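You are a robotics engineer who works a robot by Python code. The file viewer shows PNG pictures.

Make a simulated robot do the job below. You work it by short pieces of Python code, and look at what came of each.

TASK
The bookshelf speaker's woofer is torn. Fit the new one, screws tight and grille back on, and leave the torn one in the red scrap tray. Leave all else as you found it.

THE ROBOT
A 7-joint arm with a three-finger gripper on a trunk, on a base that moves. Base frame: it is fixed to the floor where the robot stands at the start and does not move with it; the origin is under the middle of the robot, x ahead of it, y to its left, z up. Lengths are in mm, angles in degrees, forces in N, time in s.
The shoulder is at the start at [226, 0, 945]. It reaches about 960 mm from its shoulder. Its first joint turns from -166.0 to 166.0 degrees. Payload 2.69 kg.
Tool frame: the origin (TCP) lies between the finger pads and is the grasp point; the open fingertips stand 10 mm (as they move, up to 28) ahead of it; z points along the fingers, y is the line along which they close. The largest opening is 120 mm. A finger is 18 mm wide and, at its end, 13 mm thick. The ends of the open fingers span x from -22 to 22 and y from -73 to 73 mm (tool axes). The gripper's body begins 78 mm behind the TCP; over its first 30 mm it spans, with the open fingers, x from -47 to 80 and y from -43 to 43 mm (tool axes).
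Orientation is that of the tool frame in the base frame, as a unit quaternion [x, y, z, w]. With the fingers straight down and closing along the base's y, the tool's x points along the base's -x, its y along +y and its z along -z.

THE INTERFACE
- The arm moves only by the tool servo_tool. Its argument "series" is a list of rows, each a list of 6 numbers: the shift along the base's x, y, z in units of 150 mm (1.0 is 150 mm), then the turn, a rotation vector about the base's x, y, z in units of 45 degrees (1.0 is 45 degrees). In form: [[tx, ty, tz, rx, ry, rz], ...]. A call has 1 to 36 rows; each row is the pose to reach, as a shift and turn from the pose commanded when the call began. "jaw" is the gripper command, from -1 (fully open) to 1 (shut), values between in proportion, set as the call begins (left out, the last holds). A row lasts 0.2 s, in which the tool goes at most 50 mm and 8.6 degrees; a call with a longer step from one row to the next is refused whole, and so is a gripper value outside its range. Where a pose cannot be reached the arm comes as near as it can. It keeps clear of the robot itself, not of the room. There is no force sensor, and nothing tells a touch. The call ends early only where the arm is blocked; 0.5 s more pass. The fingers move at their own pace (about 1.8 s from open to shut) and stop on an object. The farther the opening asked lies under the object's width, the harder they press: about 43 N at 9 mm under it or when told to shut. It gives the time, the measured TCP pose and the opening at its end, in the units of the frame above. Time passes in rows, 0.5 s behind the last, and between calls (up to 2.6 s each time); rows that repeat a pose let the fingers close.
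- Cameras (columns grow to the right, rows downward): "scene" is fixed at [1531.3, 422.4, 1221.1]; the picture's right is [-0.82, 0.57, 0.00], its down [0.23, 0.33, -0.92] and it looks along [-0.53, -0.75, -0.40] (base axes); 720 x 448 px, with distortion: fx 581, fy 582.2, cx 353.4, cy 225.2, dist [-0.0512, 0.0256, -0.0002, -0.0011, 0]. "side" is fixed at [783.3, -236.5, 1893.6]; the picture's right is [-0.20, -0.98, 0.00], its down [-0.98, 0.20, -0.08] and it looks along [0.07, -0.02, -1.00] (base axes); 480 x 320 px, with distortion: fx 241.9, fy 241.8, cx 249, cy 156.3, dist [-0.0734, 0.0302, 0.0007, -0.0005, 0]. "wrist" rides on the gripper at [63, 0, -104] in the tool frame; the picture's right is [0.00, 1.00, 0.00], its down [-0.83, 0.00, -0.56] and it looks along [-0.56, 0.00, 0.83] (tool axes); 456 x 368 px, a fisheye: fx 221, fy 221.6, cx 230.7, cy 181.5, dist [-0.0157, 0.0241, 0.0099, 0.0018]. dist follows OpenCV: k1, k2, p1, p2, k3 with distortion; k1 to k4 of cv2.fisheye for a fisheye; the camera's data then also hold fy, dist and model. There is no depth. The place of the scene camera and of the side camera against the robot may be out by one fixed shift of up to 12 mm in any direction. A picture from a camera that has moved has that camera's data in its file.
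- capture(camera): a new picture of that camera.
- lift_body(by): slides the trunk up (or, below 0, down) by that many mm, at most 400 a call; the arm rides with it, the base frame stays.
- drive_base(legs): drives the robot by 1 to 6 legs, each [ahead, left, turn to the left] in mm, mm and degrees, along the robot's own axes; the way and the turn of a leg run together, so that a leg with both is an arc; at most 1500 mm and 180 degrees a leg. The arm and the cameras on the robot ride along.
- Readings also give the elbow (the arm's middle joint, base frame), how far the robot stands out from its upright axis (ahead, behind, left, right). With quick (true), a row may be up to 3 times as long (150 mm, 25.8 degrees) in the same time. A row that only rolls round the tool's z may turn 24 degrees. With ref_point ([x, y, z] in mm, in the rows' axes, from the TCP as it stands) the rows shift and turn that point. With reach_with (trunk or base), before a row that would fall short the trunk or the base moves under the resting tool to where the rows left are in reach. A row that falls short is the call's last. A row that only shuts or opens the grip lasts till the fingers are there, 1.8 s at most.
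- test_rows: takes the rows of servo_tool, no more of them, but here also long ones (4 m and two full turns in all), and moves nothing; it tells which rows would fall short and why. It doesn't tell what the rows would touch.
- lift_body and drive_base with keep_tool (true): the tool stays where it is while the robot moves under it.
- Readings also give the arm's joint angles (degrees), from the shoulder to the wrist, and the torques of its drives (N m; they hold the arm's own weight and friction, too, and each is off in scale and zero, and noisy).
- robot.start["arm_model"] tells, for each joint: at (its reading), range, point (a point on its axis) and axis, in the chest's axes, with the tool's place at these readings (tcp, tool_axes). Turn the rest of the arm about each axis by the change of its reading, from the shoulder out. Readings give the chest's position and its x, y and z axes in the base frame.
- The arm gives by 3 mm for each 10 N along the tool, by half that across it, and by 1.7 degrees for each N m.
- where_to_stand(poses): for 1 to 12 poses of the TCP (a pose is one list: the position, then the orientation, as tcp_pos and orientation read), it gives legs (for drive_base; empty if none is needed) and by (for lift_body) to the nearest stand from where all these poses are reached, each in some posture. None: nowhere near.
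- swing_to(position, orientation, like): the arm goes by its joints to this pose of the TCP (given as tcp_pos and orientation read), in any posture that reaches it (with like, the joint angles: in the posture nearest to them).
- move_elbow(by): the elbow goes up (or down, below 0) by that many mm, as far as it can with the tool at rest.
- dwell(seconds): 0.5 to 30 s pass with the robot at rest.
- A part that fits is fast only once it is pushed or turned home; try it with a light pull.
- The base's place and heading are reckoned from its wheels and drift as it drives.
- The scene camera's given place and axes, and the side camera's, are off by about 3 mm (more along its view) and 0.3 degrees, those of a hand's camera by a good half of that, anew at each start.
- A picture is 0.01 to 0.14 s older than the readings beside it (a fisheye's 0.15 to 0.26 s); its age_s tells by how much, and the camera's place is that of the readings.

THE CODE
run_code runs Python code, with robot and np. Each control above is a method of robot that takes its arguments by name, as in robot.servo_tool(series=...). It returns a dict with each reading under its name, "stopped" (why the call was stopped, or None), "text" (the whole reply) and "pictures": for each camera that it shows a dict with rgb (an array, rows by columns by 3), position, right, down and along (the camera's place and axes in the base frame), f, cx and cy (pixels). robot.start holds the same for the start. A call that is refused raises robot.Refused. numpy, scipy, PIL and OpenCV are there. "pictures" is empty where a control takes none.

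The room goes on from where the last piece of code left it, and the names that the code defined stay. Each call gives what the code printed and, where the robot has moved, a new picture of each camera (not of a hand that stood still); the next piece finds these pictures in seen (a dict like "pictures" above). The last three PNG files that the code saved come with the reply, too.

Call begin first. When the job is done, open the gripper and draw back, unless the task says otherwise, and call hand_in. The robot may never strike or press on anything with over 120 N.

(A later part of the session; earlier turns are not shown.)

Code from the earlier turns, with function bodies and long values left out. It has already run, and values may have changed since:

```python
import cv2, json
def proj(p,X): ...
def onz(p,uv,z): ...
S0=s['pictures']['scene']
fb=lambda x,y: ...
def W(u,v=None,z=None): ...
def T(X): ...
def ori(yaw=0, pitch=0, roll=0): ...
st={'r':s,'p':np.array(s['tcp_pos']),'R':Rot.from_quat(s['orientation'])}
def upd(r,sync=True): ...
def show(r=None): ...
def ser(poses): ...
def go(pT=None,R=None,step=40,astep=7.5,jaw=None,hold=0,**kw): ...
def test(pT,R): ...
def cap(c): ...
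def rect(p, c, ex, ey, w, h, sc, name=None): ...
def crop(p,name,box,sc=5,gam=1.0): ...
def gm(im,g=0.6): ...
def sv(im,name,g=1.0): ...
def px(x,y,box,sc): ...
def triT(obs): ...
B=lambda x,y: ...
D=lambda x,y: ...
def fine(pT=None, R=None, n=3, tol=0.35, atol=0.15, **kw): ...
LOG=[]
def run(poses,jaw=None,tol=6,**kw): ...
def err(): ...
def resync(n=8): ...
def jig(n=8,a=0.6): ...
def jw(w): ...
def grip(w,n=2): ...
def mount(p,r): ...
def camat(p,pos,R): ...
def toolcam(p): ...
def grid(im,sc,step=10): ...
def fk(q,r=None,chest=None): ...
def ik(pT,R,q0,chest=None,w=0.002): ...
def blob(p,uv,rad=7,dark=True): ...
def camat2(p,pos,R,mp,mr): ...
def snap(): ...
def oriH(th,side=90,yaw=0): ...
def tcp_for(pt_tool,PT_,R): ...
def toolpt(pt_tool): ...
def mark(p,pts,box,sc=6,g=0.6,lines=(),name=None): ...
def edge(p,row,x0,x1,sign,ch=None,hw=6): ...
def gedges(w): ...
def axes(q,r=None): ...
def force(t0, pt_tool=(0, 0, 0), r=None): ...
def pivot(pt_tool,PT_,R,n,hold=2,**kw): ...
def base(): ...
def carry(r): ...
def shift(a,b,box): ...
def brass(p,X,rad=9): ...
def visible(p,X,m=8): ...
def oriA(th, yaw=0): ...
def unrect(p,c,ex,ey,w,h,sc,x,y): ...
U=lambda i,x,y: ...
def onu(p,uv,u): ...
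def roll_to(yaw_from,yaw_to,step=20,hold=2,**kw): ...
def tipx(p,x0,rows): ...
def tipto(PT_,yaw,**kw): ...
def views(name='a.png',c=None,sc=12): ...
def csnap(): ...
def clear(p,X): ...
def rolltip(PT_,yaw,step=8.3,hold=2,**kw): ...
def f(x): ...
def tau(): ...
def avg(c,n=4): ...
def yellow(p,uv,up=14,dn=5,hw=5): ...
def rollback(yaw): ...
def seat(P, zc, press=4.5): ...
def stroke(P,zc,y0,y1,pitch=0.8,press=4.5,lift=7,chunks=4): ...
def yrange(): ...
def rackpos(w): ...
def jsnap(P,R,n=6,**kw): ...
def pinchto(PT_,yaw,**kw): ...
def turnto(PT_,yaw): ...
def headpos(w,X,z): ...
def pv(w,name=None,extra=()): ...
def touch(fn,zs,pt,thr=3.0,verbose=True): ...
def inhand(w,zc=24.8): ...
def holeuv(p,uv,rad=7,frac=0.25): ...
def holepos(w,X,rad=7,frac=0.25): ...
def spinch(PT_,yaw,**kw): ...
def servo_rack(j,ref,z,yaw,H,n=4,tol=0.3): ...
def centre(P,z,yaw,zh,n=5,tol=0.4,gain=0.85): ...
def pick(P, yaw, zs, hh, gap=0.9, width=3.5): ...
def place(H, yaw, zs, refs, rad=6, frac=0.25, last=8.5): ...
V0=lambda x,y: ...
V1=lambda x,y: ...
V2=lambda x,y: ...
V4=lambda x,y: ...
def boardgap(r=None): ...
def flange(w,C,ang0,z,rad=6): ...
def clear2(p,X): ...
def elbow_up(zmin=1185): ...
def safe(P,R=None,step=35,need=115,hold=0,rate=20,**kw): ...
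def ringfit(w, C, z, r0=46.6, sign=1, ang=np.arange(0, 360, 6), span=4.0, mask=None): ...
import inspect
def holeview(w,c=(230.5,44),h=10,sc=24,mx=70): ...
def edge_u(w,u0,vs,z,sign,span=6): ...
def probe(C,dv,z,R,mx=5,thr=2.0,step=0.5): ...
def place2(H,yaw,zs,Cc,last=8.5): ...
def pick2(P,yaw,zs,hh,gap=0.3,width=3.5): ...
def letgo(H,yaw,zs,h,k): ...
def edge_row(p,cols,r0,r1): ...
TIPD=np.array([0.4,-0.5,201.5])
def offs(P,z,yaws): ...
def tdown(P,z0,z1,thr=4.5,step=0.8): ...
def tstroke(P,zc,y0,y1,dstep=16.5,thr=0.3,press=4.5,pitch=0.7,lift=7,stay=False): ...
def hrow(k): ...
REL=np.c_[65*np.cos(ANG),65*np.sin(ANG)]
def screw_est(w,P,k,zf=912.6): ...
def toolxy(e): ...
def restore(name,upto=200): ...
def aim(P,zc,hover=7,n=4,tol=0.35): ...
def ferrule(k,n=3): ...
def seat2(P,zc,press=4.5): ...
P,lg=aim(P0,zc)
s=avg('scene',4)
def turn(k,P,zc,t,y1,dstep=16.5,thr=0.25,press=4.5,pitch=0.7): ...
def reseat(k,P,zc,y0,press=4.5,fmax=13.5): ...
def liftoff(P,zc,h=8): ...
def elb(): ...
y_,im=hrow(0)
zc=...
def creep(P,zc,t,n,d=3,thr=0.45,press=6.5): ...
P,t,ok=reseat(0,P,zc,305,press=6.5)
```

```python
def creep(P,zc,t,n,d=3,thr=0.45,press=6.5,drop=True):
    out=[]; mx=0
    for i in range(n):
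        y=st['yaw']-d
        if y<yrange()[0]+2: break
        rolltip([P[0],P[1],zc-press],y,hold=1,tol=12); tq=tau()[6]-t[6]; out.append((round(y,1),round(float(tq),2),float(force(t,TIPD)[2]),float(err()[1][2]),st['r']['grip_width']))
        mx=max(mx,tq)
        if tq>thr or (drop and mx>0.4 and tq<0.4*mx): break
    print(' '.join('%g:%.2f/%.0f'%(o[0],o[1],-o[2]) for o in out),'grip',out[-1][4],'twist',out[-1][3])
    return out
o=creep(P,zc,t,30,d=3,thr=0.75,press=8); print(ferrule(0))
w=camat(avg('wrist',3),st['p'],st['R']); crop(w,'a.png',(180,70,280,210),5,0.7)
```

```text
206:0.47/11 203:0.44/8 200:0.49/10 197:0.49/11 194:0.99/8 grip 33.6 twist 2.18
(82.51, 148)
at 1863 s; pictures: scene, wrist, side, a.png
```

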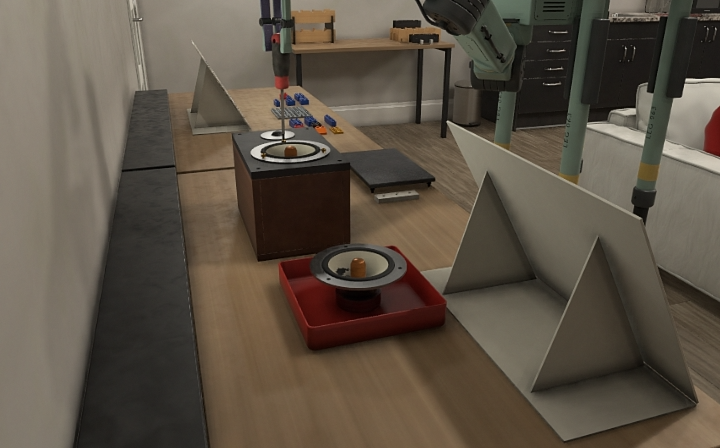

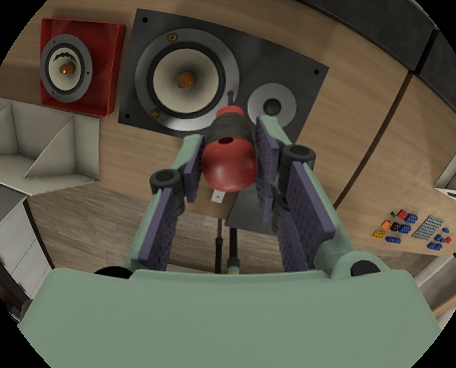

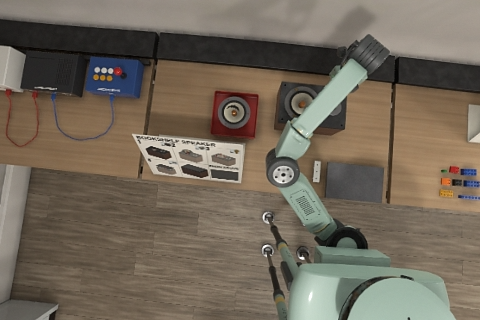

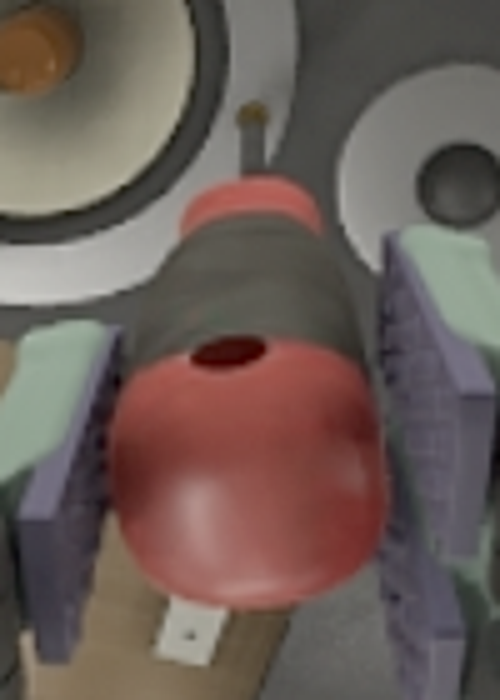

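```python
rolltip([P[0],P[1],zc-7],st['yaw']+2.5,hold=1,tol=12); print(tau()[6]-t[6])
ZT0=zc; PT0=P.copy()
liftoff(P,zc,12); tipto([P[0],P[1],938],st['yaw'],step=6,hold=1); elb(); print(hrow(0)[0])
P2=np.array([*(PT0[:2]-REL[0]+REL[2]),917.0]); 
rolltip([P2[0],P2[1],938],st['yaw']); jig(6); show(); print(yrange(),boardgap())
Y2=round(yrange()[1]-3); rollback(Y2)
P,lg=aim(P2,921,tol=0.8,n=3); print(lg,P)
P,lg=aim(P,917,tol=0.8,n=3); print(lg,P)
z,F,tb=tdown(P,923,909); print(ferrule(2))
s=avg('scene',3); w=csnap(); sv(np.hstack([crop(s,None,(303,125,343,165),16,0.8),crop(w,None,(210,75,250,115),16,0.7)]),'b.png')
```

```text
0.21000000000000002
[283.5 140.4 250.8]
t 1869.8 T [1066.3 -155.4 1145.3] ypr [-163.9   -0.1    0.2] grip 33.6 stopped None
   q [-66.2, 118.2, 66.1, 80.1, 63.3, 115.5, -41.9] tau [0.63, 23.38, -7.01, -3.77, -0.08, 0.04, -0.04] elbowT [ 765.2  -45.2 1209. ]
Traceback (most recent call last):
  File "code155", line 6, in <module>
    rolltip([P2[0],P2[1],938],st['yaw']); jig(6); show(); print(yrange(),boardgap())
                                          ~~~^^^
  File "code13", line 28, in jig
    run([(p+[0,0,a*(1-i%2)],st['R'])]*2)
    ~~~^^^^^^^^^^^^^^^^^^^^^^^^^^^^^^^^^
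  File "code13", line 19, in run
    show(r); raise RuntimeError('OFF by %s mm %s deg'%(T(ev),T(er)))
             ^^^^^^^^^^^^^^^^^^^^^^^^^^^^^^^^^^^^^^^^^^^^^^^^^^^^^^^
RuntimeError: OFF by [-0.6  2.6  5.8] mm [-0.2 -0.2 -0.4] deg
at 1870 s; pictures: scene, wrist, side
```

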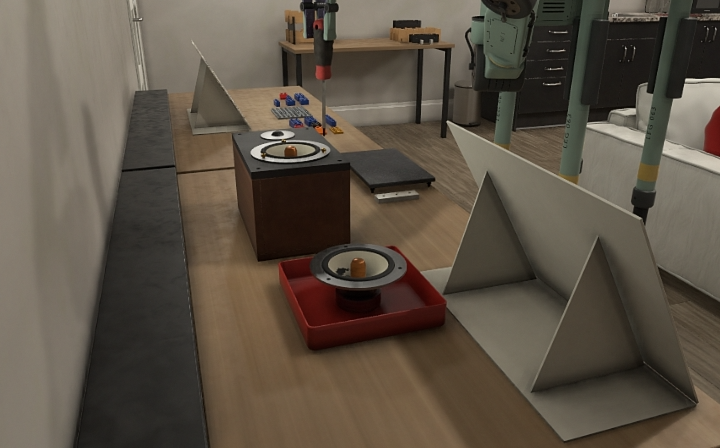

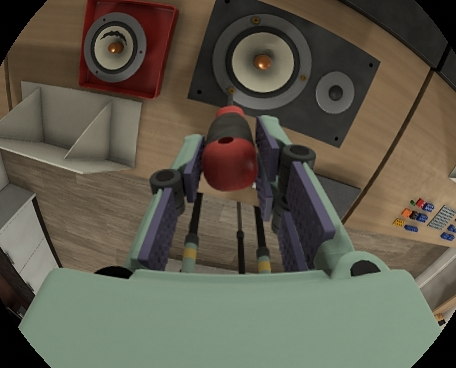

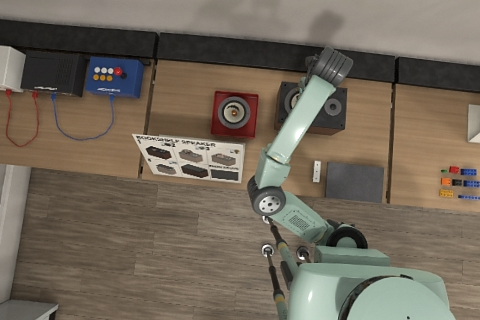

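```python
def resy():
    y=st['yaw']; upd(st['r']); LOG.clear(); jig(6); 
resy(); rolltip([1068.5,-157.6,936],st['yaw']); st['r']=robot.move_elbow(by=25); jig(6); show(); print(yrange(),boardgap())
Y2=round(yrange()[1]-3); rollback(Y2)
P,lg=aim([1068.5,-157.6,917],921,tol=0.8,n=3); print(lg,P)
P,lg=aim(P,917,tol=0.8,n=3); print(lg,P)
z,F,tb=tdown(P,923,909); print(ferrule(2))
s=avg('scene',3); w=csnap(); sv(np.hstack([crop(s,None,(303,125,343,165),16,0.8),crop(w,None,(210,75,250,115),16,0.7)]),'b.png')
```

```text
resync [ 0.2 -0.2 -0.4] [ 0.  -0.  -0.1]
resync [ 0.  -1.6 -0.7] [0.1 0.  0.1]
t 1877.7 T [1068.3 -160.7 1136.9] ypr [-163.4    0.    -0.1] grip 33.6 stopped None
   q [-68.4, 123.0, 72.1, 81.2, 58.0, 109.8, -40.2] tau [0.45, 21.51, -6.79, -4.61, -0.03, -0.01, -0.03] elbowT [ 750.8  -51.7 1235.2]
(-6.699999999999989, 319.3) [298, 296, 277]
[[0.97, -1.55], [0.34, -1.92], [0.65, 2.54]] [1066.9 -157.   917. ]
Traceback (most recent call last):
  File "code156", line 7, in <module>
    P,lg=aim(P,917,tol=0.8,n=3); print(lg,P)
         ~~~^^^^^^^^^^^^^^^^^^^
  File "code148", line 7, in aim
    tipto([P[0],P[1],zc+hover],y,hold=3); w=camat(avg('wrist',2),st['p'],st['R']); h=T(onz(w,brass(w,[P[0],P[1],zc+0.8],5),zc+0.8))
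                                                                                       ~~~^^^^^^^^^^^^^^^^^^^^^^^^^^^^^^^^^^^^^^^^
  File "code2", line 28, in onz
    d=ray(p,uv); o=np.array(p['position'])
ValueError: cannot reshape array of size 1 into shape (1,2)
at 1883 s; pictures: scene, wrist, side
```

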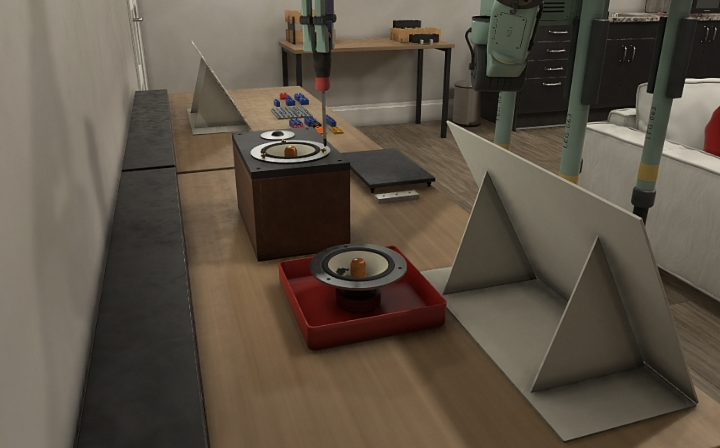

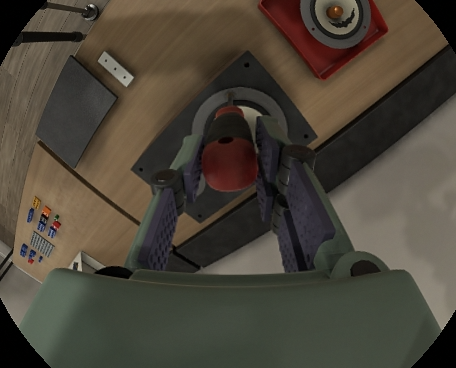

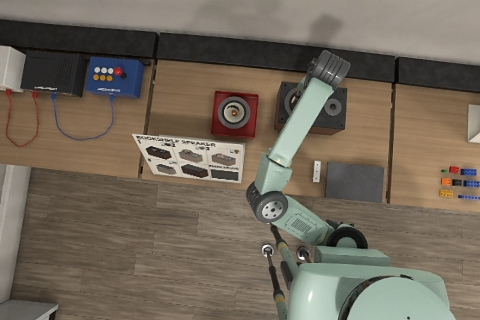

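```python
w=camat(avg('wrist',6),st['p'],st['R']); s=avg('scene',3)
sv(np.hstack([crop(s,None,(303,125,343,165),16,0.8),crop(w,None,(210,75,250,115),16,0.45)]),'b.png'); print(toolpt(TIPD),err(),st['yaw'])
im=w['rgb'].astype(float); y=(im[...,0]+im[...,1])/2-im[...,2]; print(y[88:99,224:237].round(0))
print(im[88:99,224:237].mean(2).round(0))
```

```text
[1066.9 -157.   924. ] (array([ 0.9, -0.8, -0.9]), array([ 0.1, -0. ,  0. ])) 316
[[ 3.  3.  2.  4.  2.  4.  4.  4.  4.  5.  4.  4.  6.]
 [ 4.  4.  4.  4.  4.  4.  4.  5.  4.  5.  4.  6.  5.]
 [ 4.  4.  4.  5.  4.  4.  4.  5.  6.  5.  4.  6.  5.]
 [ 6.  6.  6.  4.  5.  6.  6.  6.  6.  6.  6.  6.  6.]
 [ 6.  6.  6.  7.  8. 10. 10.  9.  7.  6.  6.  6.  6.]
 [ 4.  6.  7. 10. 13. 14. 14. 14. 11.  9.  6.  6.  6.]
 [ 5.  6.  9. 14. 16. 16. 13. 13. 12. 10.  7.  6.  6.]
 [ 5.  8. 12. 17. 17. 14. 10. 10. 10. 10.  7.  6.  6.]
 [ 5.  6. 10. 16. 14. 10.  6.  6.  8.  8.  7.  6.  5.]
 [ 4.  6.  8. 10. 10.  6.  5.  5.  6.  6.  6.  5.  6.]
 [ 6.  5.  6.  8.  6.  5.  4.  4.  5.  4.  4.  4.  4.]]
[[21. 19. 13. 19. 33. 37. 43. 50. 56. 57. 58. 56. 55.]
 [31. 45. 54. 54. 53. 53. 52. 54. 57. 57. 56. 55. 53.]
 [57. 61. 62. 55. 48. 50. 52. 49. 45. 51. 55. 56. 55.]
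 [63. 61. 54. 47. 44. 46. 48. 45. 43. 49. 51. 54. 56.]
 [60. 55. 49. 42. 41. 39. 37. 38. 40. 40. 44. 52. 57.]
 [57. 50. 49. 47. 40. 32. 31. 36. 37. 41. 42. 45. 51.]
 [54. 48. 49. 53. 38. 30. 31. 34. 34. 41. 45. 46. 51.]
 [55. 53. 52. 52. 36. 32. 32. 34. 34. 37. 45. 50. 53.]
 [58. 57. 55. 50. 37. 34. 34. 35. 38. 35. 43. 51. 53.]
 [59. 56. 55. 53. 36. 30. 31. 35. 42. 39. 42. 47. 53.]
 [62. 57. 57. 57. 37. 29. 30. 35. 43. 42. 41. 42. 45.]]
at 1883 s; pictures: b.png
```

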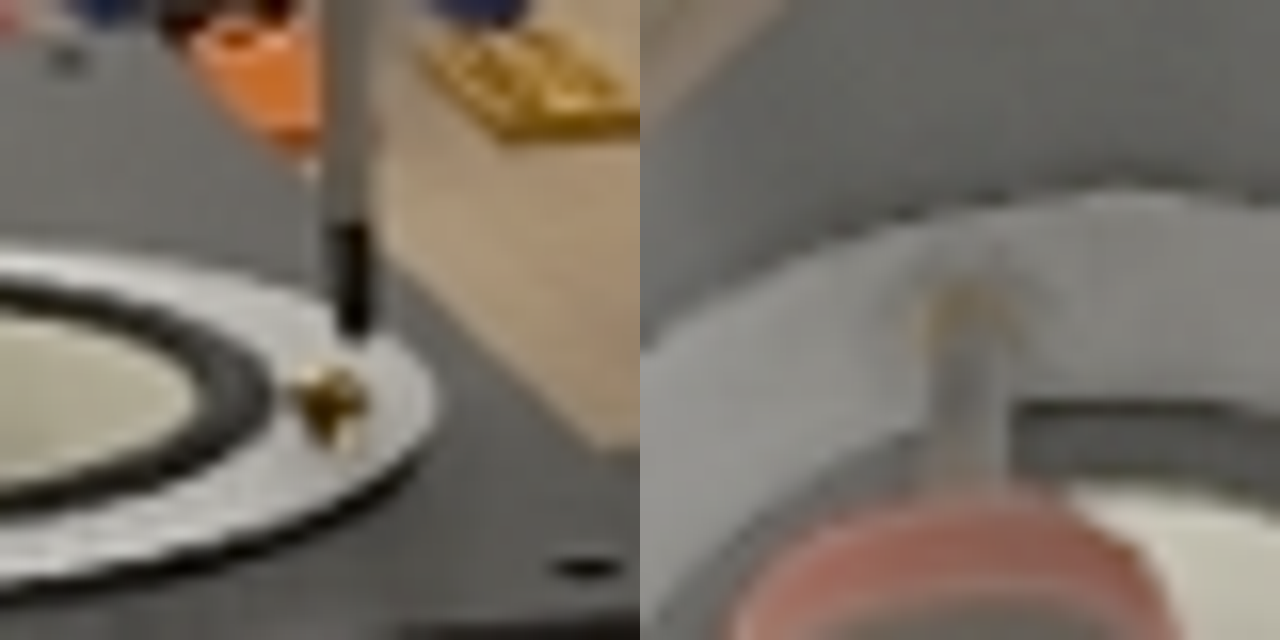

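```python
def brass2(p,X,rad=5):
    uv=proj(p,W(X)); im=p['rgb'].astype(float); y=(im[...,0]+im[...,1])/2-im[...,2]; u,v=uv
    for it in range(4):
        x0,y0=int(round(u)),int(round(v)); sub=y[y0-rad:y0+rad+1,x0-rad:x0+rad+1]; Y,X_=np.mgrid[y0-rad:y0+rad+1,x0-rad:x0+rad+1]; m=np.hypot(X_-u,Y-v)
        bg=np.median(sub[(m>rad-1)&(m<rad+1)]); pk=np.percentile(sub[m<3],70); ww=np.clip((sub-bg-2)/(0.7*(pk-bg)),0,1)*(m<=rad)
        u,v=(ww*X_).sum()/ww.sum(),(ww*Y).sum()/ww.sum()
    return np.array([u,v])
ca,sa=np.cos(np.radians(-0.9)),np.sin(np.radians(-0.9)); RS2=np.array([[ca,-sa],[sa,ca]])
GREL=np.array([RS2@[73,79],RS2@[-73,79]])
def calib(k,P,yaw,gs,dists=(9,12,15)):
    rels=[]
    xd=T(ori(yaw,0).apply([1,0,0]))
    for d_ in dists:
        tipto([P[0]-d_*xd[0],P[1]-d_*xd[1],930],yaw,hold=3); w=camat(avg('wrist',4),st['p'],st['R'])
        h=T(onz(w,brass2(w,[P[0],P[1],917.5]),917.5)); 
        rels.append([holepos(w,np.array([*(h[:2]-REL[k]+GREL[g]),909.7]),5,0.4)[:2]-h[:2] for g in gs]); print(h,np.round(rels[-1],2).tolist())
    print('nominal',[(GREL[g]-REL[k]).round(2).tolist() for g in gs])
    return np.mean(rels,0)
tipto([P[0],P[1],930],316,hold=1)
GR2=calib(2,[1069.5,-158.5],316,[1,0])
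w=csnap(); crop(w,'a.png',(190,50,320,150),7,0.5)
```

```text
[1068.2 -159.9  917.5] [[-16.4, 47.45], [129.44, 44.51]]
[1068.  -159.7  917.5] [[-15.89, 47.45], [130.84, 44.54]]
[1069.  -160.3  917.5] [[-16.42, 47.61], [129.56, 44.43]]
nominal [[-15.98, 46.76], [130.01, 44.46]]
at 1886 s; pictures: scene, wrist, side, a.png
```

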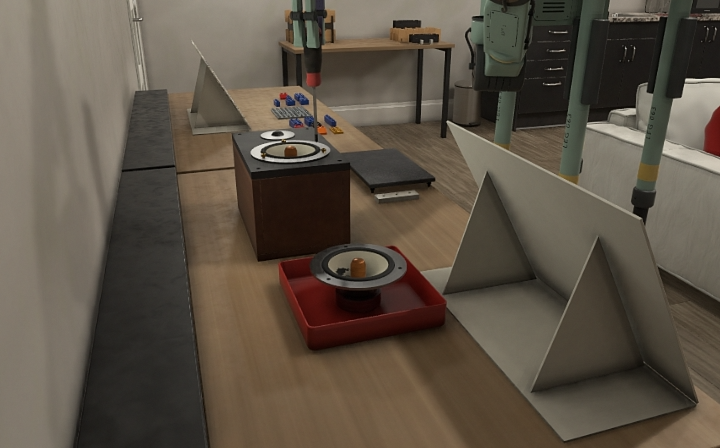

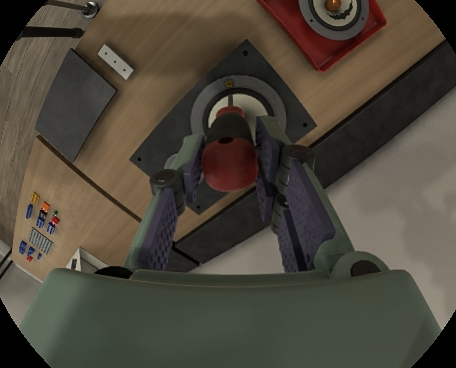

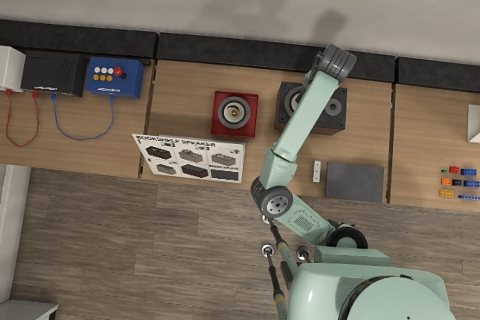

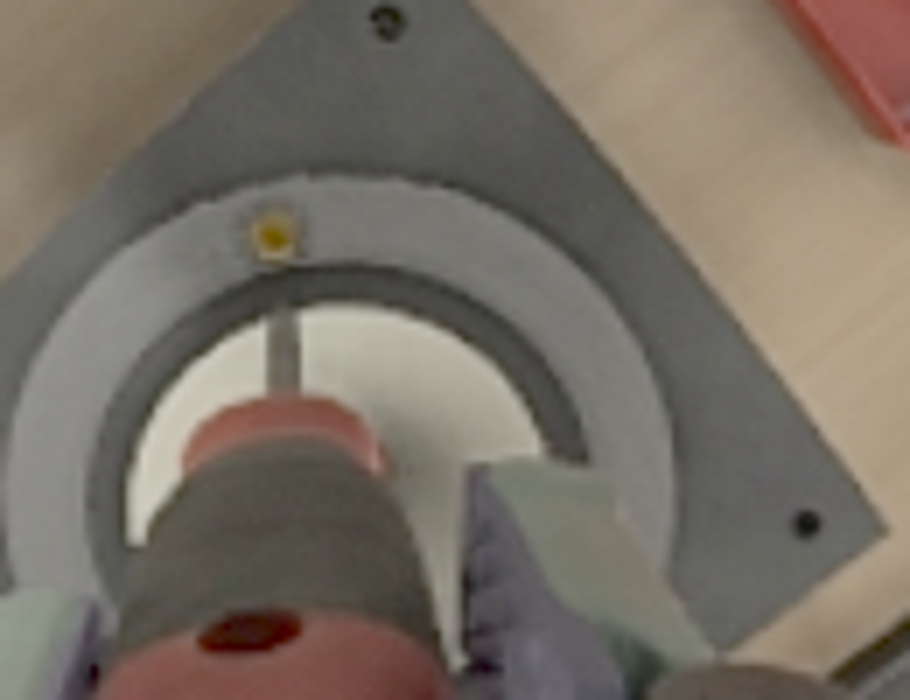

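```python
HB=np.array([-0.6,0.2]); REFS=GR2; RW=np.array([0.7,0.3])
def aim(P,zc,hover=7,n=4,tol=0.35):
    P=np.array(P,float); y=st['yaw']; log=[]
    for i in range(n):
        tipto([P[0],P[1],zc+hover],y,hold=3); w=camat(avg('wrist',2),st['p'],st['R'])
        dz=err()[0][2]*0.5
        h=RW@np.array([holepos(w,np.array([*(P[:2]+r_),909.7-dz]),5,0.4)[:2]-r_ for r_ in REFS])
        e=toolxy(h-P[:2])-HB; log.append(e.round(2).tolist())
        if np.linalg.norm(e)<tol: break
        P[:2]+=0.7*T(st['R'].apply([e[0],e[1],0]))[:2]
    return P,log
P,lg=aim([1068.4,-160,917],917,tol=0.7,n=5); print(lg,P)
z,F,tb=tdown(P,923,909); print(ferrule(2))
s=avg('scene',3); w=csnap(); sv(np.hstack([crop(s,None,(303,125,343,165),16,0.8),crop(w,None,(210,75,250,115),16,0.5)]),'b.png')
```

```text
[[0.6, 0.12]] [1068.4 -160.   917. ]
   (920.6, [-0.0, -0.0, 0.0])
   (919.8, [-0.4, 0.0, -0.0])
   (919.0, [-0.4, -0.1, 0.2])
   (918.2, [-0.7, -0.0, -2.3])
   (917.4, [-0.9, 0.0, -1.7])
   (916.6, [-0.8, -0.0, -3.1])
   (915.8, [-0.8, 0.1, -2.9])
   (915.0, [-0.8, -0.1, -5.4])
(87.44, 149)
at 1895 s; pictures: scene, wrist, side, b.png
```

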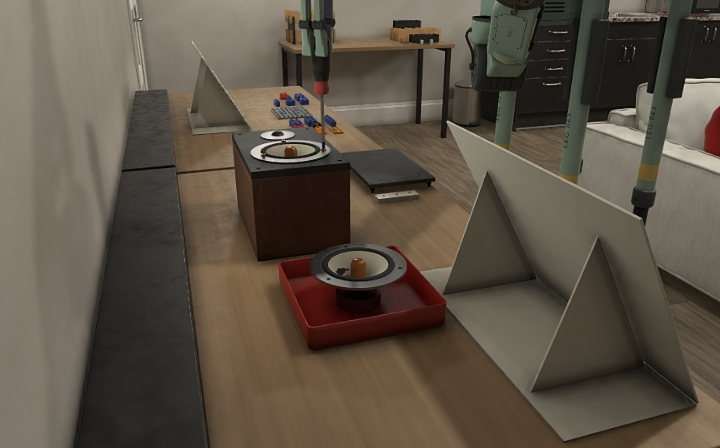

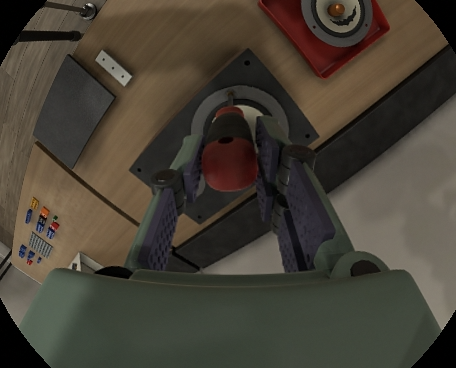

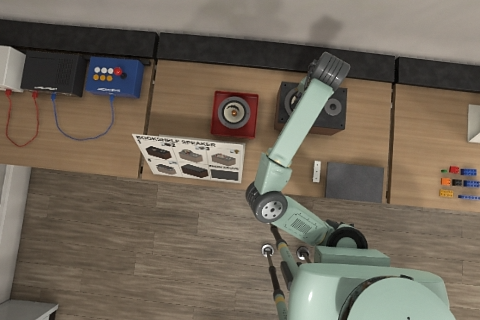

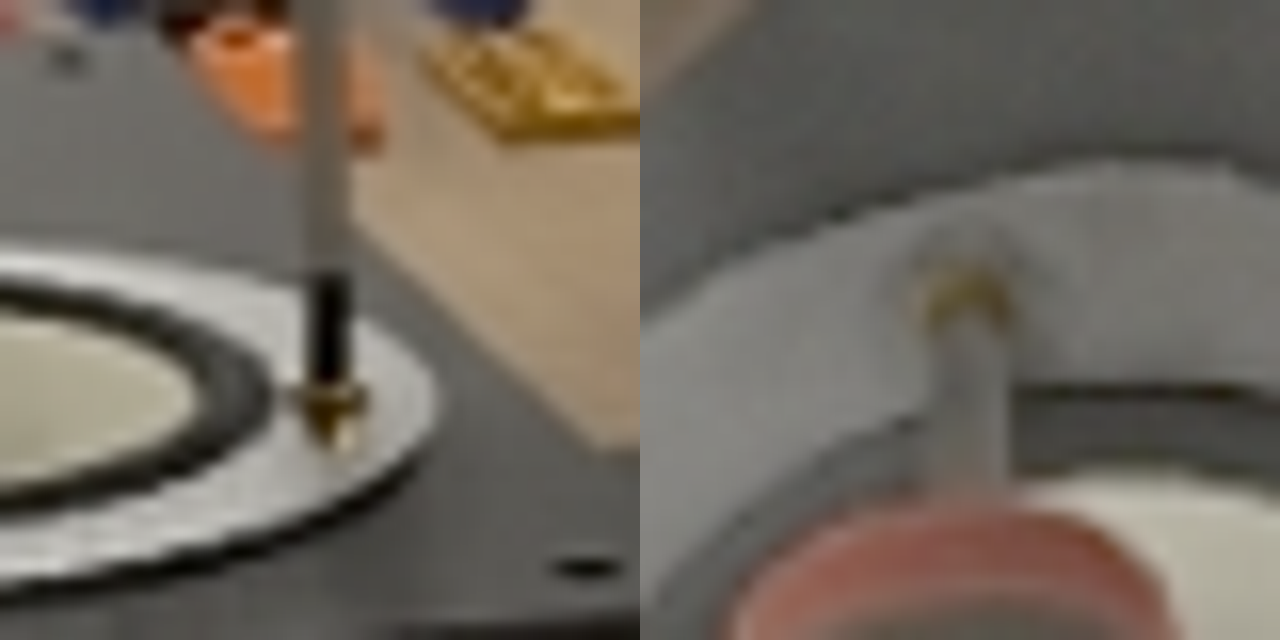

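```python
def reseat2(k,P,zc,y0,frow,press=4.5,want=9.0):
    liftoff(P,zc,9); 
    if st['r']['joint angles'][5]>112.5 or T(st['r']['elbow'])[2]<1200: st['r']=robot.move_elbow(by=float(np.clip(1235-T(st['r']['elbow'])[2],15,60)))
    rollback(y0)
    for i in range(3):
        P,lg=aim(P,zc,tol=0.8,n=4); t=seat2(P,zc,press); F=force(t,TIPD); f=ferrule(k,2); print('aim',lg,'F',F,'ferrule',f)
        if f[0]>frow-0.15:
            if -F[2]<want-1.5:
                zc-=min((want+F[2])/2.3,2.0); tipto([P[0],P[1],zc-press],y0,hold=2,tol=12); print('   more',round(zc,1),force(t,TIPD))
            return P,zc,t,f[0],True
    return P,zc,t,frow,False
zc=917.2; t=tb; tipto([P[0],P[1],zc-4.5],316,hold=2,tol=12); print(force(t,TIPD)); fr=ferrule(2)[0]
zc,hit=turn(2,P,zc,t,42,pitch=1.0)
for i in range(3):
    if hit: break
    P,zc,t,fr,ok=reseat2(2,P,zc,316,fr)
    if not ok: break
    zc,hit=turn(2,P,zc,t,42,pitch=1.0)
show()
```

```text
[-0.7 -0.3 -8.1]
turned 316 -> 42.0 zc 916.44 Fz -11.0 -8.3 ferrule (87.41, 148) (87.57, 166) 
   tau7 -0.02 0.04 -0.01 0.01 0.03 -0.01 0.06 -0.04 -0.08 0.02 -0.04 -0.06 -0.05 0.03 -0.02 -0.03 0.02
aim [[0.54, 0.17]] F [-0.  -1.  -8.9] ferrule (87.64, 149)
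turned 316 -> 42.0 zc 915.68 Fz -9.2 -8.1 ferrule (87.65, 148) (87.98, 166) 
   tau7 0.01 -0.02 0.04 0.08 0.07 -0.02 0.03 0.04 0.01 0.05 0.02 0.06 0.02 -0.02 0.00 0.06 -0.02
aim [[1.42, 0.48], [1.33, 0.53], [-0.83, -0.2], [0.1, -0.23]] F [-0.2 -0.8 -6.1] ferrule (88.15, 149)
   more 914.4 [-0.3 -0.6 -8.7]
turned 316 -> 42.0 zc 913.66 Fz -10.3 -8.4 ferrule (88.14, 149) (88.35, 167) 
   tau7 0.01 -0.04 0.05 0.00 -0.01 0.00 0.04 0.05 -0.04 0.03 -0.09 -0.01 -0.02 -0.02 0.00 0.02 0.00
aim [[-1.46, 0.27], [-0.07, -0.31]] F [-0.7 -1.1 -8.8] ferrule (88.52, 153)
turned 316 -> 42.0 zc 912.89 Fz -8.7 -8.4 ferrule (88.53, 154) (88.68, 166) 
   tau7 0.01 0.08 -0.03 0.03 0.06 0.02 0.00 -0.02 0.02 0.02 0.04 0.05 0.00 0.04 0.04 0.05 -0.01
t 1982.7 T [1066.8 -158.  1115.2] ypr [41.7  0.4 -0.1] grip 33.5 stopped None
   q [-66.1, 112.8, 64.1, 85.1, 67.5, 115.5, 109.1] tau [0.66, 20.0, -4.9, -2.66, -0.07, 0.24, -0.1] elbowT [ 773.9  -33.2 1182.9]
at 1983 s; pictures: scene, wrist, side
```

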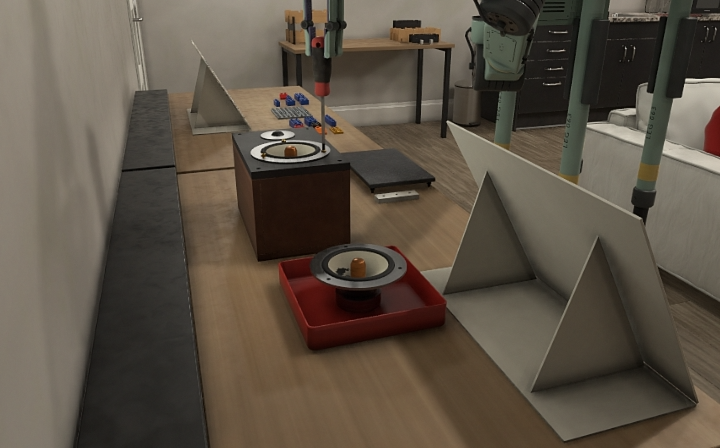

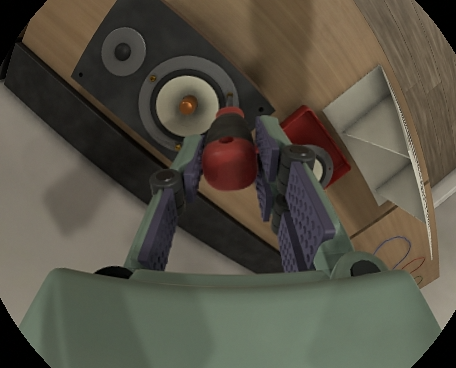

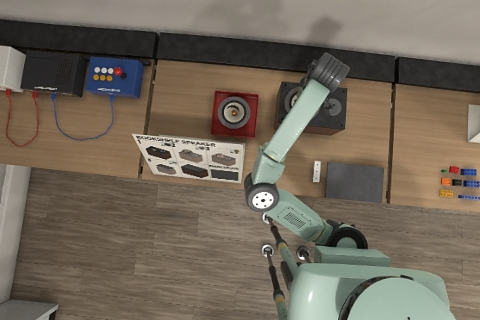

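```python
def finish(k,P,zc,t,fr,y0,y1):
    # slow part: ramp, then the hard stop
    for rep in range(3):
        last=0; out=[]; home=False
        while st['yaw']>y1+0.1:
            d=7 if last<0.3 else (3.5 if last<0.42 else 2)
            if st['yaw']>y0-14 and rep>0: d=min(d,3)
            y=max(st['yaw']-d,y1); rolltip([P[0],P[1],zc-6],y,hold=1 if d<7 else 0,tol=14); tq=tau()[6]-t[6]; out.append((y,tq,force(t,TIPD)[2])); last=max(tq,0.8*last+0.2*tq)
            if tq>0.7: home=True; break
        print(' '.join('%.0f:%.2f'%o[:2] for o in out),'| Fz',np.mean([o[2] for o in out[-4:]]).round(1),'grip',st['r']['grip_width'],ferrule(k,2),'HOME' if home else '')
        if home:
            rolltip([P[0],P[1],zc-6],st['yaw']+2,hold=1,tol=14); return P,zc,True
        P,zc,t,fr,ok=reseat2(k,P,zc,y0,fr)
        if not ok: break
    return P,zc,False
hit=False
for i in range(3):
    P,zc,t,fr,ok=reseat2(2,P,zc,316,fr)
    if not ok: break
    zc,hit=turn(2,P,zc,t,42,dstep=12,pitch=1.0,thr=0.2)
    if hit: break
if hit: P,zc,home=finish(2,P,zc,t,fr,316,42)
show()
```

```text
aim [[0.33, -0.9], [-0.09, 0.21]] F [-0.6  0.1 -8.6] ferrule (88.86, 151)
turned 316 -> 42.0 zc 912.13 Fz -8.0 -5.1 ferrule (88.86, 151) (89.03, 167) 
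   tau7 0.01 -0.04 -0.04 -0.03 -0.02 0.01 0.02 0.01 0.01 0.02 -0.04 0.01 0.00 -0.01 -0.01 0.05 0.01 -0.01 0.03 -0.01 -0.02 -0.06 0.00
aim [[0.97, 0.49], [-0.77, -0.62], [0.98, -0.03], [0.4, 0.14]] F [-0.8 -0.8 -3.2] ferrule (89.16, 150)
   more 910.1 [-0.6 -0.1 -7.7]
turned 316 -> 101.6 zc 909.54 Fz -8.6 -9.5 ferrule (89.26, 145) (89.08, 170) HIT
   tau7 0.01 -0.02 0.04 0.00 0.04 -0.04 0.02 0.04 0.06 0.10 0.08 0.06 0.12 0.09 0.11 0.16 0.19 0.22
95:0.12 88:0.24 81:0.18 74:0.27 67:0.27 60:0.22 53:0.27 46:0.28 42:0.29 | Fz -11.7 grip 33.5 (89.12, 163) 
aim [[-0.35, 0.15]] F [-0.3 -0.9 -8.2] ferrule (89.28, 149)
313:0.09 310:0.33 307:0.30 304:0.32 301:0.33 298:0.33 294:0.33 290:0.37 287:0.33 284:0.37 280:0.19 276:0.41 273:0.39 270:0.36 266:0.39 262:0.47 260:0.48 258:0.45 256:0.32 254:0.47 252:0.45 250:0.42 248:0.47 246:0.41 244:0.45 242:1.07 | Fz -11.7 grip 33.5 (89.28, 156) HOME
t 2069.8 T [1068.2 -158.9 1114.2] ypr [-114.8   -0.1    0.4] grip 33.5 stopped None
   q [-66.0, 112.5, 64.1, 84.9, 67.5, 115.6, -94.3] tau [1.35, 19.09, -3.08, -1.91, -0.17, 0.45, 0.37] elbowT [ 773.1  -32.3 1181. ]
at 2070 s; pictures: scene, wrist, side
```

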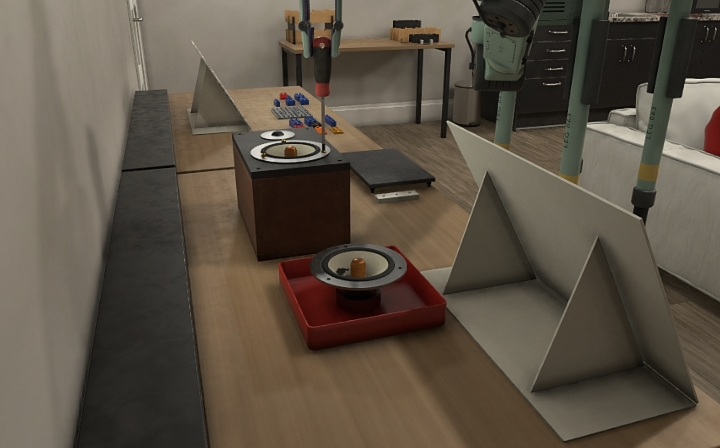

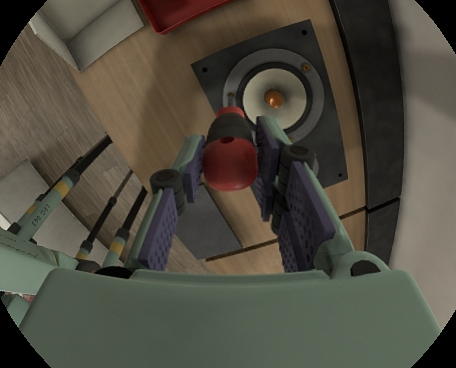

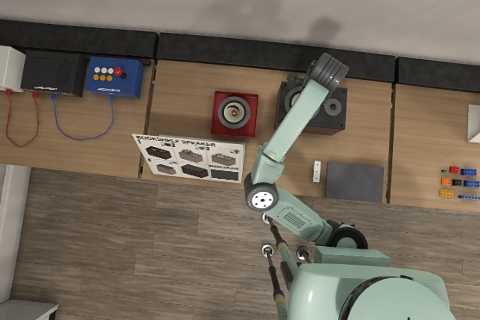

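```python
tipto([P[0],P[1],zc+8],st['yaw'],step=3,hold=1,tol=14); st['r']=robot.move_elbow(by=50); resy(); print(toolpt(TIPD))
tipto([P[0],P[1],936],st['yaw'],step=6,hold=1); print(hrow(2)[0])
P1=np.array([1181.0,-161.5,917.])
print(test([1181,-161.5,1137.5],ori(st['yaw'],0)))
rolltip([1125,-160,936],st['yaw']); st['r']=robot.move_elbow(by=20); rolltip([P1[0],P1[1],936],st['yaw']); st['r']=robot.move_elbow(by=20); jig(6); show(); print(yrange(),boardgap())
Y1=round(yrange()[1]-3); rollback(Y1); print(Y1)
w=csnap(); print([proj(w,W([*(P1[:2]-REL[1]+g),909.7])) for g in GREL])
```

```text
t 2074.8 T [1068.  -157.4 1124.9] ypr [-116.    -0.1    0.2] grip 33.5 stopped None
   q [-68.1, 119.1, 69.6, 83.2, 61.4, 111.0, -89.7] tau [1.12, 22.94, -7.33, -4.57, -0.06, 0.21, -0.11] elbowT [ 757.7  -43.2 1218.3]
Traceback (most recent call last):
  File "code162", line 2, in <module>
    tipto([P[0],P[1],zc+8],st['yaw'],step=3,hold=1,tol=14); st['r']=robot.move_elbow(by=50); resy(); print(toolpt(TIPD))
                                                                                             ~~~~^^
  File "code156", line 3, in resy
    y=st['yaw']; upd(st['r']); LOG.clear(); jig(6);
                                            ~~~^^^
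  File "code13", line 28, in jig
    run([(p+[0,0,a*(1-i%2)],st['R'])]*2)
    ~~~^^^^^^^^^^^^^^^^^^^^^^^^^^^^^^^^^
  File "code13", line 19, in run
    show(r); raise RuntimeError('OFF by %s mm %s deg'%(T(ev),T(er)))
             ^^^^^^^^^^^^^^^^^^^^^^^^^^^^^^^^^^^^^^^^^^^^^^^^^^^^^^^
RuntimeError: OFF by [-0.4  1.  10.3] mm [ 0.  -0.  -0.9] deg
at 2075 s; pictures: scene, wrist, side
```

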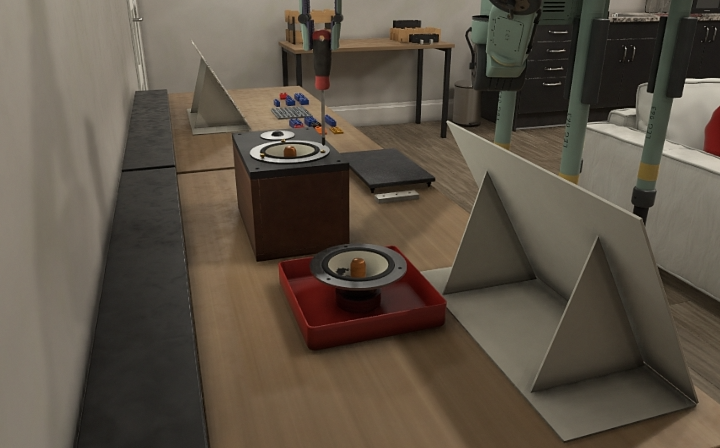

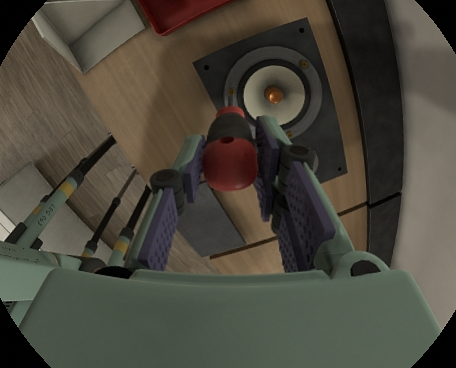

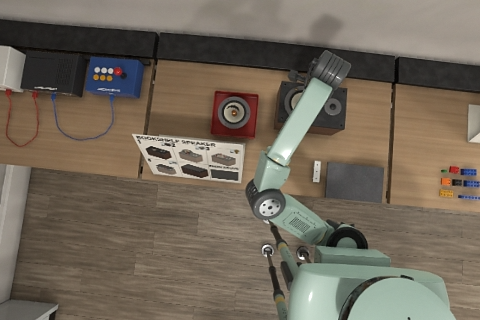

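```python
resy(); print(toolpt(TIPD))
tipto([1068.4,-160,938],st['yaw'],step=6,hold=2); print(err(),hrow(2)[0])
s=avg('scene',4)
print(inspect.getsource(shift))
def reg(a,b,box):
    x0,y0,x1,y1=box; A=a['rgb'][y0:y1,x0:x1].astype(np.float32).mean(2); B=b['rgb'][y0:y1,x0:x1].astype(np.float32).mean(2)
    M=np.eye(2,3,dtype=np.float32); cc,M=cv2.findTransformECC(A,B,M,cv2.MOTION_TRANSLATION,(3,100,1e-5)); return M[:,2].round(2).tolist(),round(cc,3)
for nm,bx in dict(speaker=(225,165,300,262),speakerR=(325,168,360,245),rail=(110,85,180,200),tray=(275,300,330,355),board=(520,380,700,445),lego=(275,85,312,115)).items(): print(nm,reg(S0,s,bx))
```

```text
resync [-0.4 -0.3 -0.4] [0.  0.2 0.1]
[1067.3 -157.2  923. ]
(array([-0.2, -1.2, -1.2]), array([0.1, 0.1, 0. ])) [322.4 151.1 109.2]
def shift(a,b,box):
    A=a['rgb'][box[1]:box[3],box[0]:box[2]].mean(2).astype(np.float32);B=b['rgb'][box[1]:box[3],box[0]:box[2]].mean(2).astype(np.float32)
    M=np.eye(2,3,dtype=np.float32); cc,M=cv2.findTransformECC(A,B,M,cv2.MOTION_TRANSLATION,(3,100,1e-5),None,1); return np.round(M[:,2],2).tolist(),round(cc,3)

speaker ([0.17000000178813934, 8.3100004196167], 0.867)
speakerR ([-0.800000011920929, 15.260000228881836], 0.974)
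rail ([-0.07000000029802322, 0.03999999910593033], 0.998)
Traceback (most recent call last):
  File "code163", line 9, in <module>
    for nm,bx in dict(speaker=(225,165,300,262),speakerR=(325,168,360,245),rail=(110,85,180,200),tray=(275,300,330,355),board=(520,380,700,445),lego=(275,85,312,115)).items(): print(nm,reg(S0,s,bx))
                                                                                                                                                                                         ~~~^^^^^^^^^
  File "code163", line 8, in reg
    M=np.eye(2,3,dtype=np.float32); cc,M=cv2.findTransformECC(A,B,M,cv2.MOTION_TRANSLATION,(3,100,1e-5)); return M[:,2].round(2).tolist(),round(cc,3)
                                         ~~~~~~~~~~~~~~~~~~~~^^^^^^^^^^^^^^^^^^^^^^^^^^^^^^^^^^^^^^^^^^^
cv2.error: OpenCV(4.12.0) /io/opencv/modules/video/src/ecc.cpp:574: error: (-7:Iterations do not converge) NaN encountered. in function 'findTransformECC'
at 2079 s; pictures: scene, wrist, side
```

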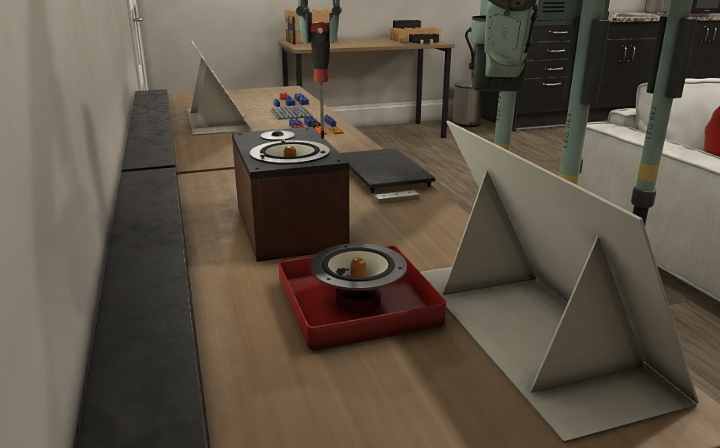

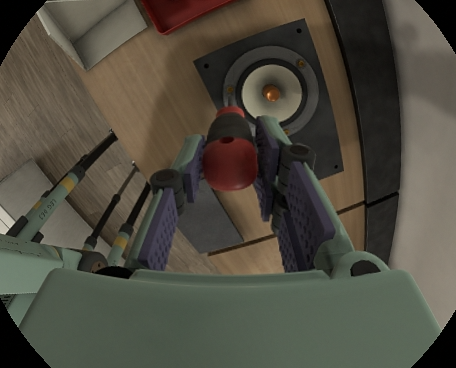

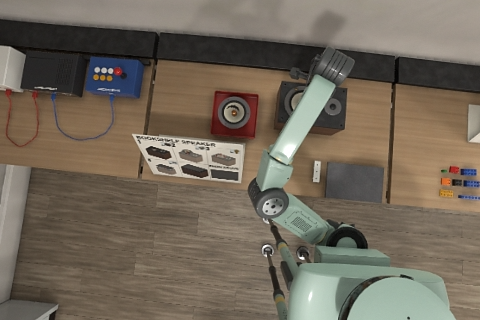

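```python
for nm,bx in dict(lowL=(244,225,275,266),right=(342,185,358,240),left=(228,170,252,225),rail=(110,85,180,200)).items():
    try: print(nm,shift(S0,s,bx))
    except Exception as ex: print(nm,'fail')
sv(np.hstack([crop(S0,None,(220,115,370,275),4,0.7),crop(s,None,(220,115,370,275),4,0.7)]),'a.png')
w=camat(avg('wrist',4),st['p'],st['R'])
for uv in [(207,66),(299,31),(334,168)]:
    X=T(onz(w,uv,909.7)); print(holepos(w,X,5,0.4))
print(ringfit(w,[1124,-191],912.6,span=5.5))
```

```text
lowL ([-0.699999988079071, 0.3499999940395355], 0.958)
right ([-0.7900000214576721, -1.5099999904632568], 0.967)
left ([2.0399999618530273, 20.75], 0.543)
rail ([-0.05000000074505806, 0.0], 0.998)
[1053.9 -109.1  909.7]
[1200.4 -113.3  909.7]
[1194.1 -363.2  909.7]
(array([1124.9, -190.3,   46.6]), 54, np.float64(0.28))
at 2079 s; pictures: a.png
```

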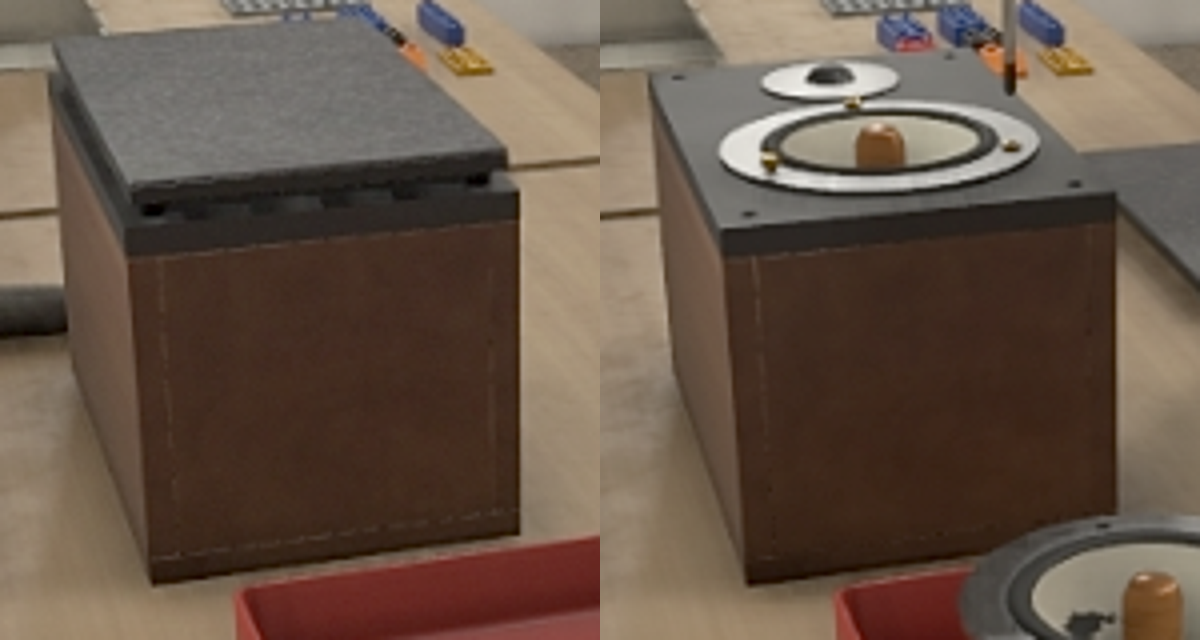

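```python
SY=-1.55; ANG=np.radians(np.array([-90,30,150])+SY); REL=np.c_[65*np.cos(ANG),65*np.sin(ANG)]
ca,sa=np.cos(np.radians(SY)),np.sin(np.radians(SY)); RS2=np.array([[ca,-sa],[sa,ca]]); GREL=np.array([RS2@[73,79],RS2@[-73,79]])
P1=np.array([*(np.array([1125.2,-190.6])+REL[1]),917.]); print(P1)
def elbmove(by):
    z0=T(st['r']['tcp_pos']); st['r']=robot.move_elbow(by=float(by)); print('elbow',by,'tool moved',(T(st['r']['tcp_pos'])-z0).round(1))
rolltip([1125,-160,940],st['yaw']); elbmove(15); rolltip([P1[0],P1[1],940],st['yaw']); elbmove(20); jig(6); show(); print(yrange(),boardgap())
Y1=round(yrange()[1]-3); rollback(Y1); print(Y1)
w=csnap(); print([proj(w,W([*(P1[:2]-REL[1]+g),909.7])) for g in GREL])
```

```text
[1182.4 -159.6  917. ]
elbow 15 tool moved [-0.1 -0.1 -0.1]
elbow 20 tool moved [ 0.1 -0.3  0. ]
resync [-0.7 -0.2 -1. ] [0. 0. 0.]
t 2085.3 T [1181.8 -161.1 1140.5] ypr [-115.5   -0.     0. ] grip 33.5 stopped None
   q [-43.3, 122.8, 87.7, 48.0, 65.7, 112.8, -74.7] tau [0.23, 29.06, -4.81, -3.43, -0.04, -0.02, -0.11] elbowT [ 855.3 -134.9 1226.3]
(6.800000000000011, 332.8) [285, 285, 354]
330
[array([263.1,  87. ]), array([216.1,   2.1])]
at 2087 s; pictures: scene, wrist, side
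```

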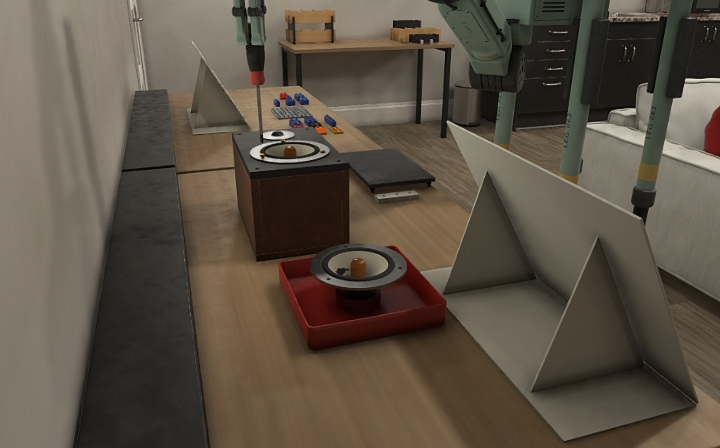

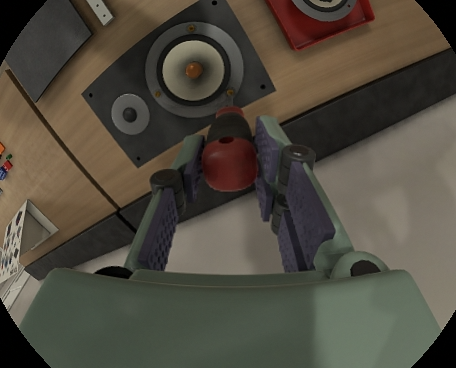

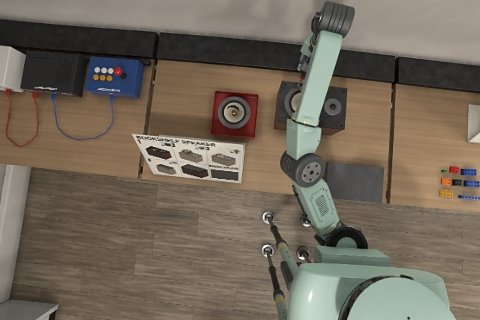

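```python
REFS=calib(1,P1,330,[0]); RW=np.array([1.0])
P,lg=aim(P1,917,tol=0.7,n=5); print(lg,P)
z,F,tb=tdown(P,923,909); print(ferrule(1))
s=avg('scene',3); w=csnap(); sv(np.hstack([crop(s,None,(243,130,283,170),16,0.8),crop(w,None,(210,75,250,115),16,0.5)]),'b.png')
```

```text
[1181.4 -161.3  917.5] [[18.07, 46.87]]
[1181.2 -160.   917.5] [[18.19, 46.27]]
[1181.5 -160.4  917.5] [[18.14, 46.49]]
nominal [[17.96, 46.03]]
[[1.14, -1.02], [0.1, 0.11]] [1181.3 -159.9  917. ]
   (920.6, [-0.2, 0.1, 0.6])
   (919.8, [0.4, 0.1, -1.5])
   (919.0, [0.3, 0.1, -1.2])
   (918.2, [-0.1, 0.1, 0.4])
   (917.4, [0.2, 0.0, -1.8])
   (916.6, [-0.5, 0.3, -1.2])
   (915.8, [-0.8, 0.3, -3.9])
   (915.0, [-0.6, 0.2, -2.5])
   (914.2, [-0.3, 0.7, -3.7])
   (913.4, [-0.1, 0.4, -6.3])
(91.3, 160)
at 2101 s; pictures: scene, wrist, side, b.png
```

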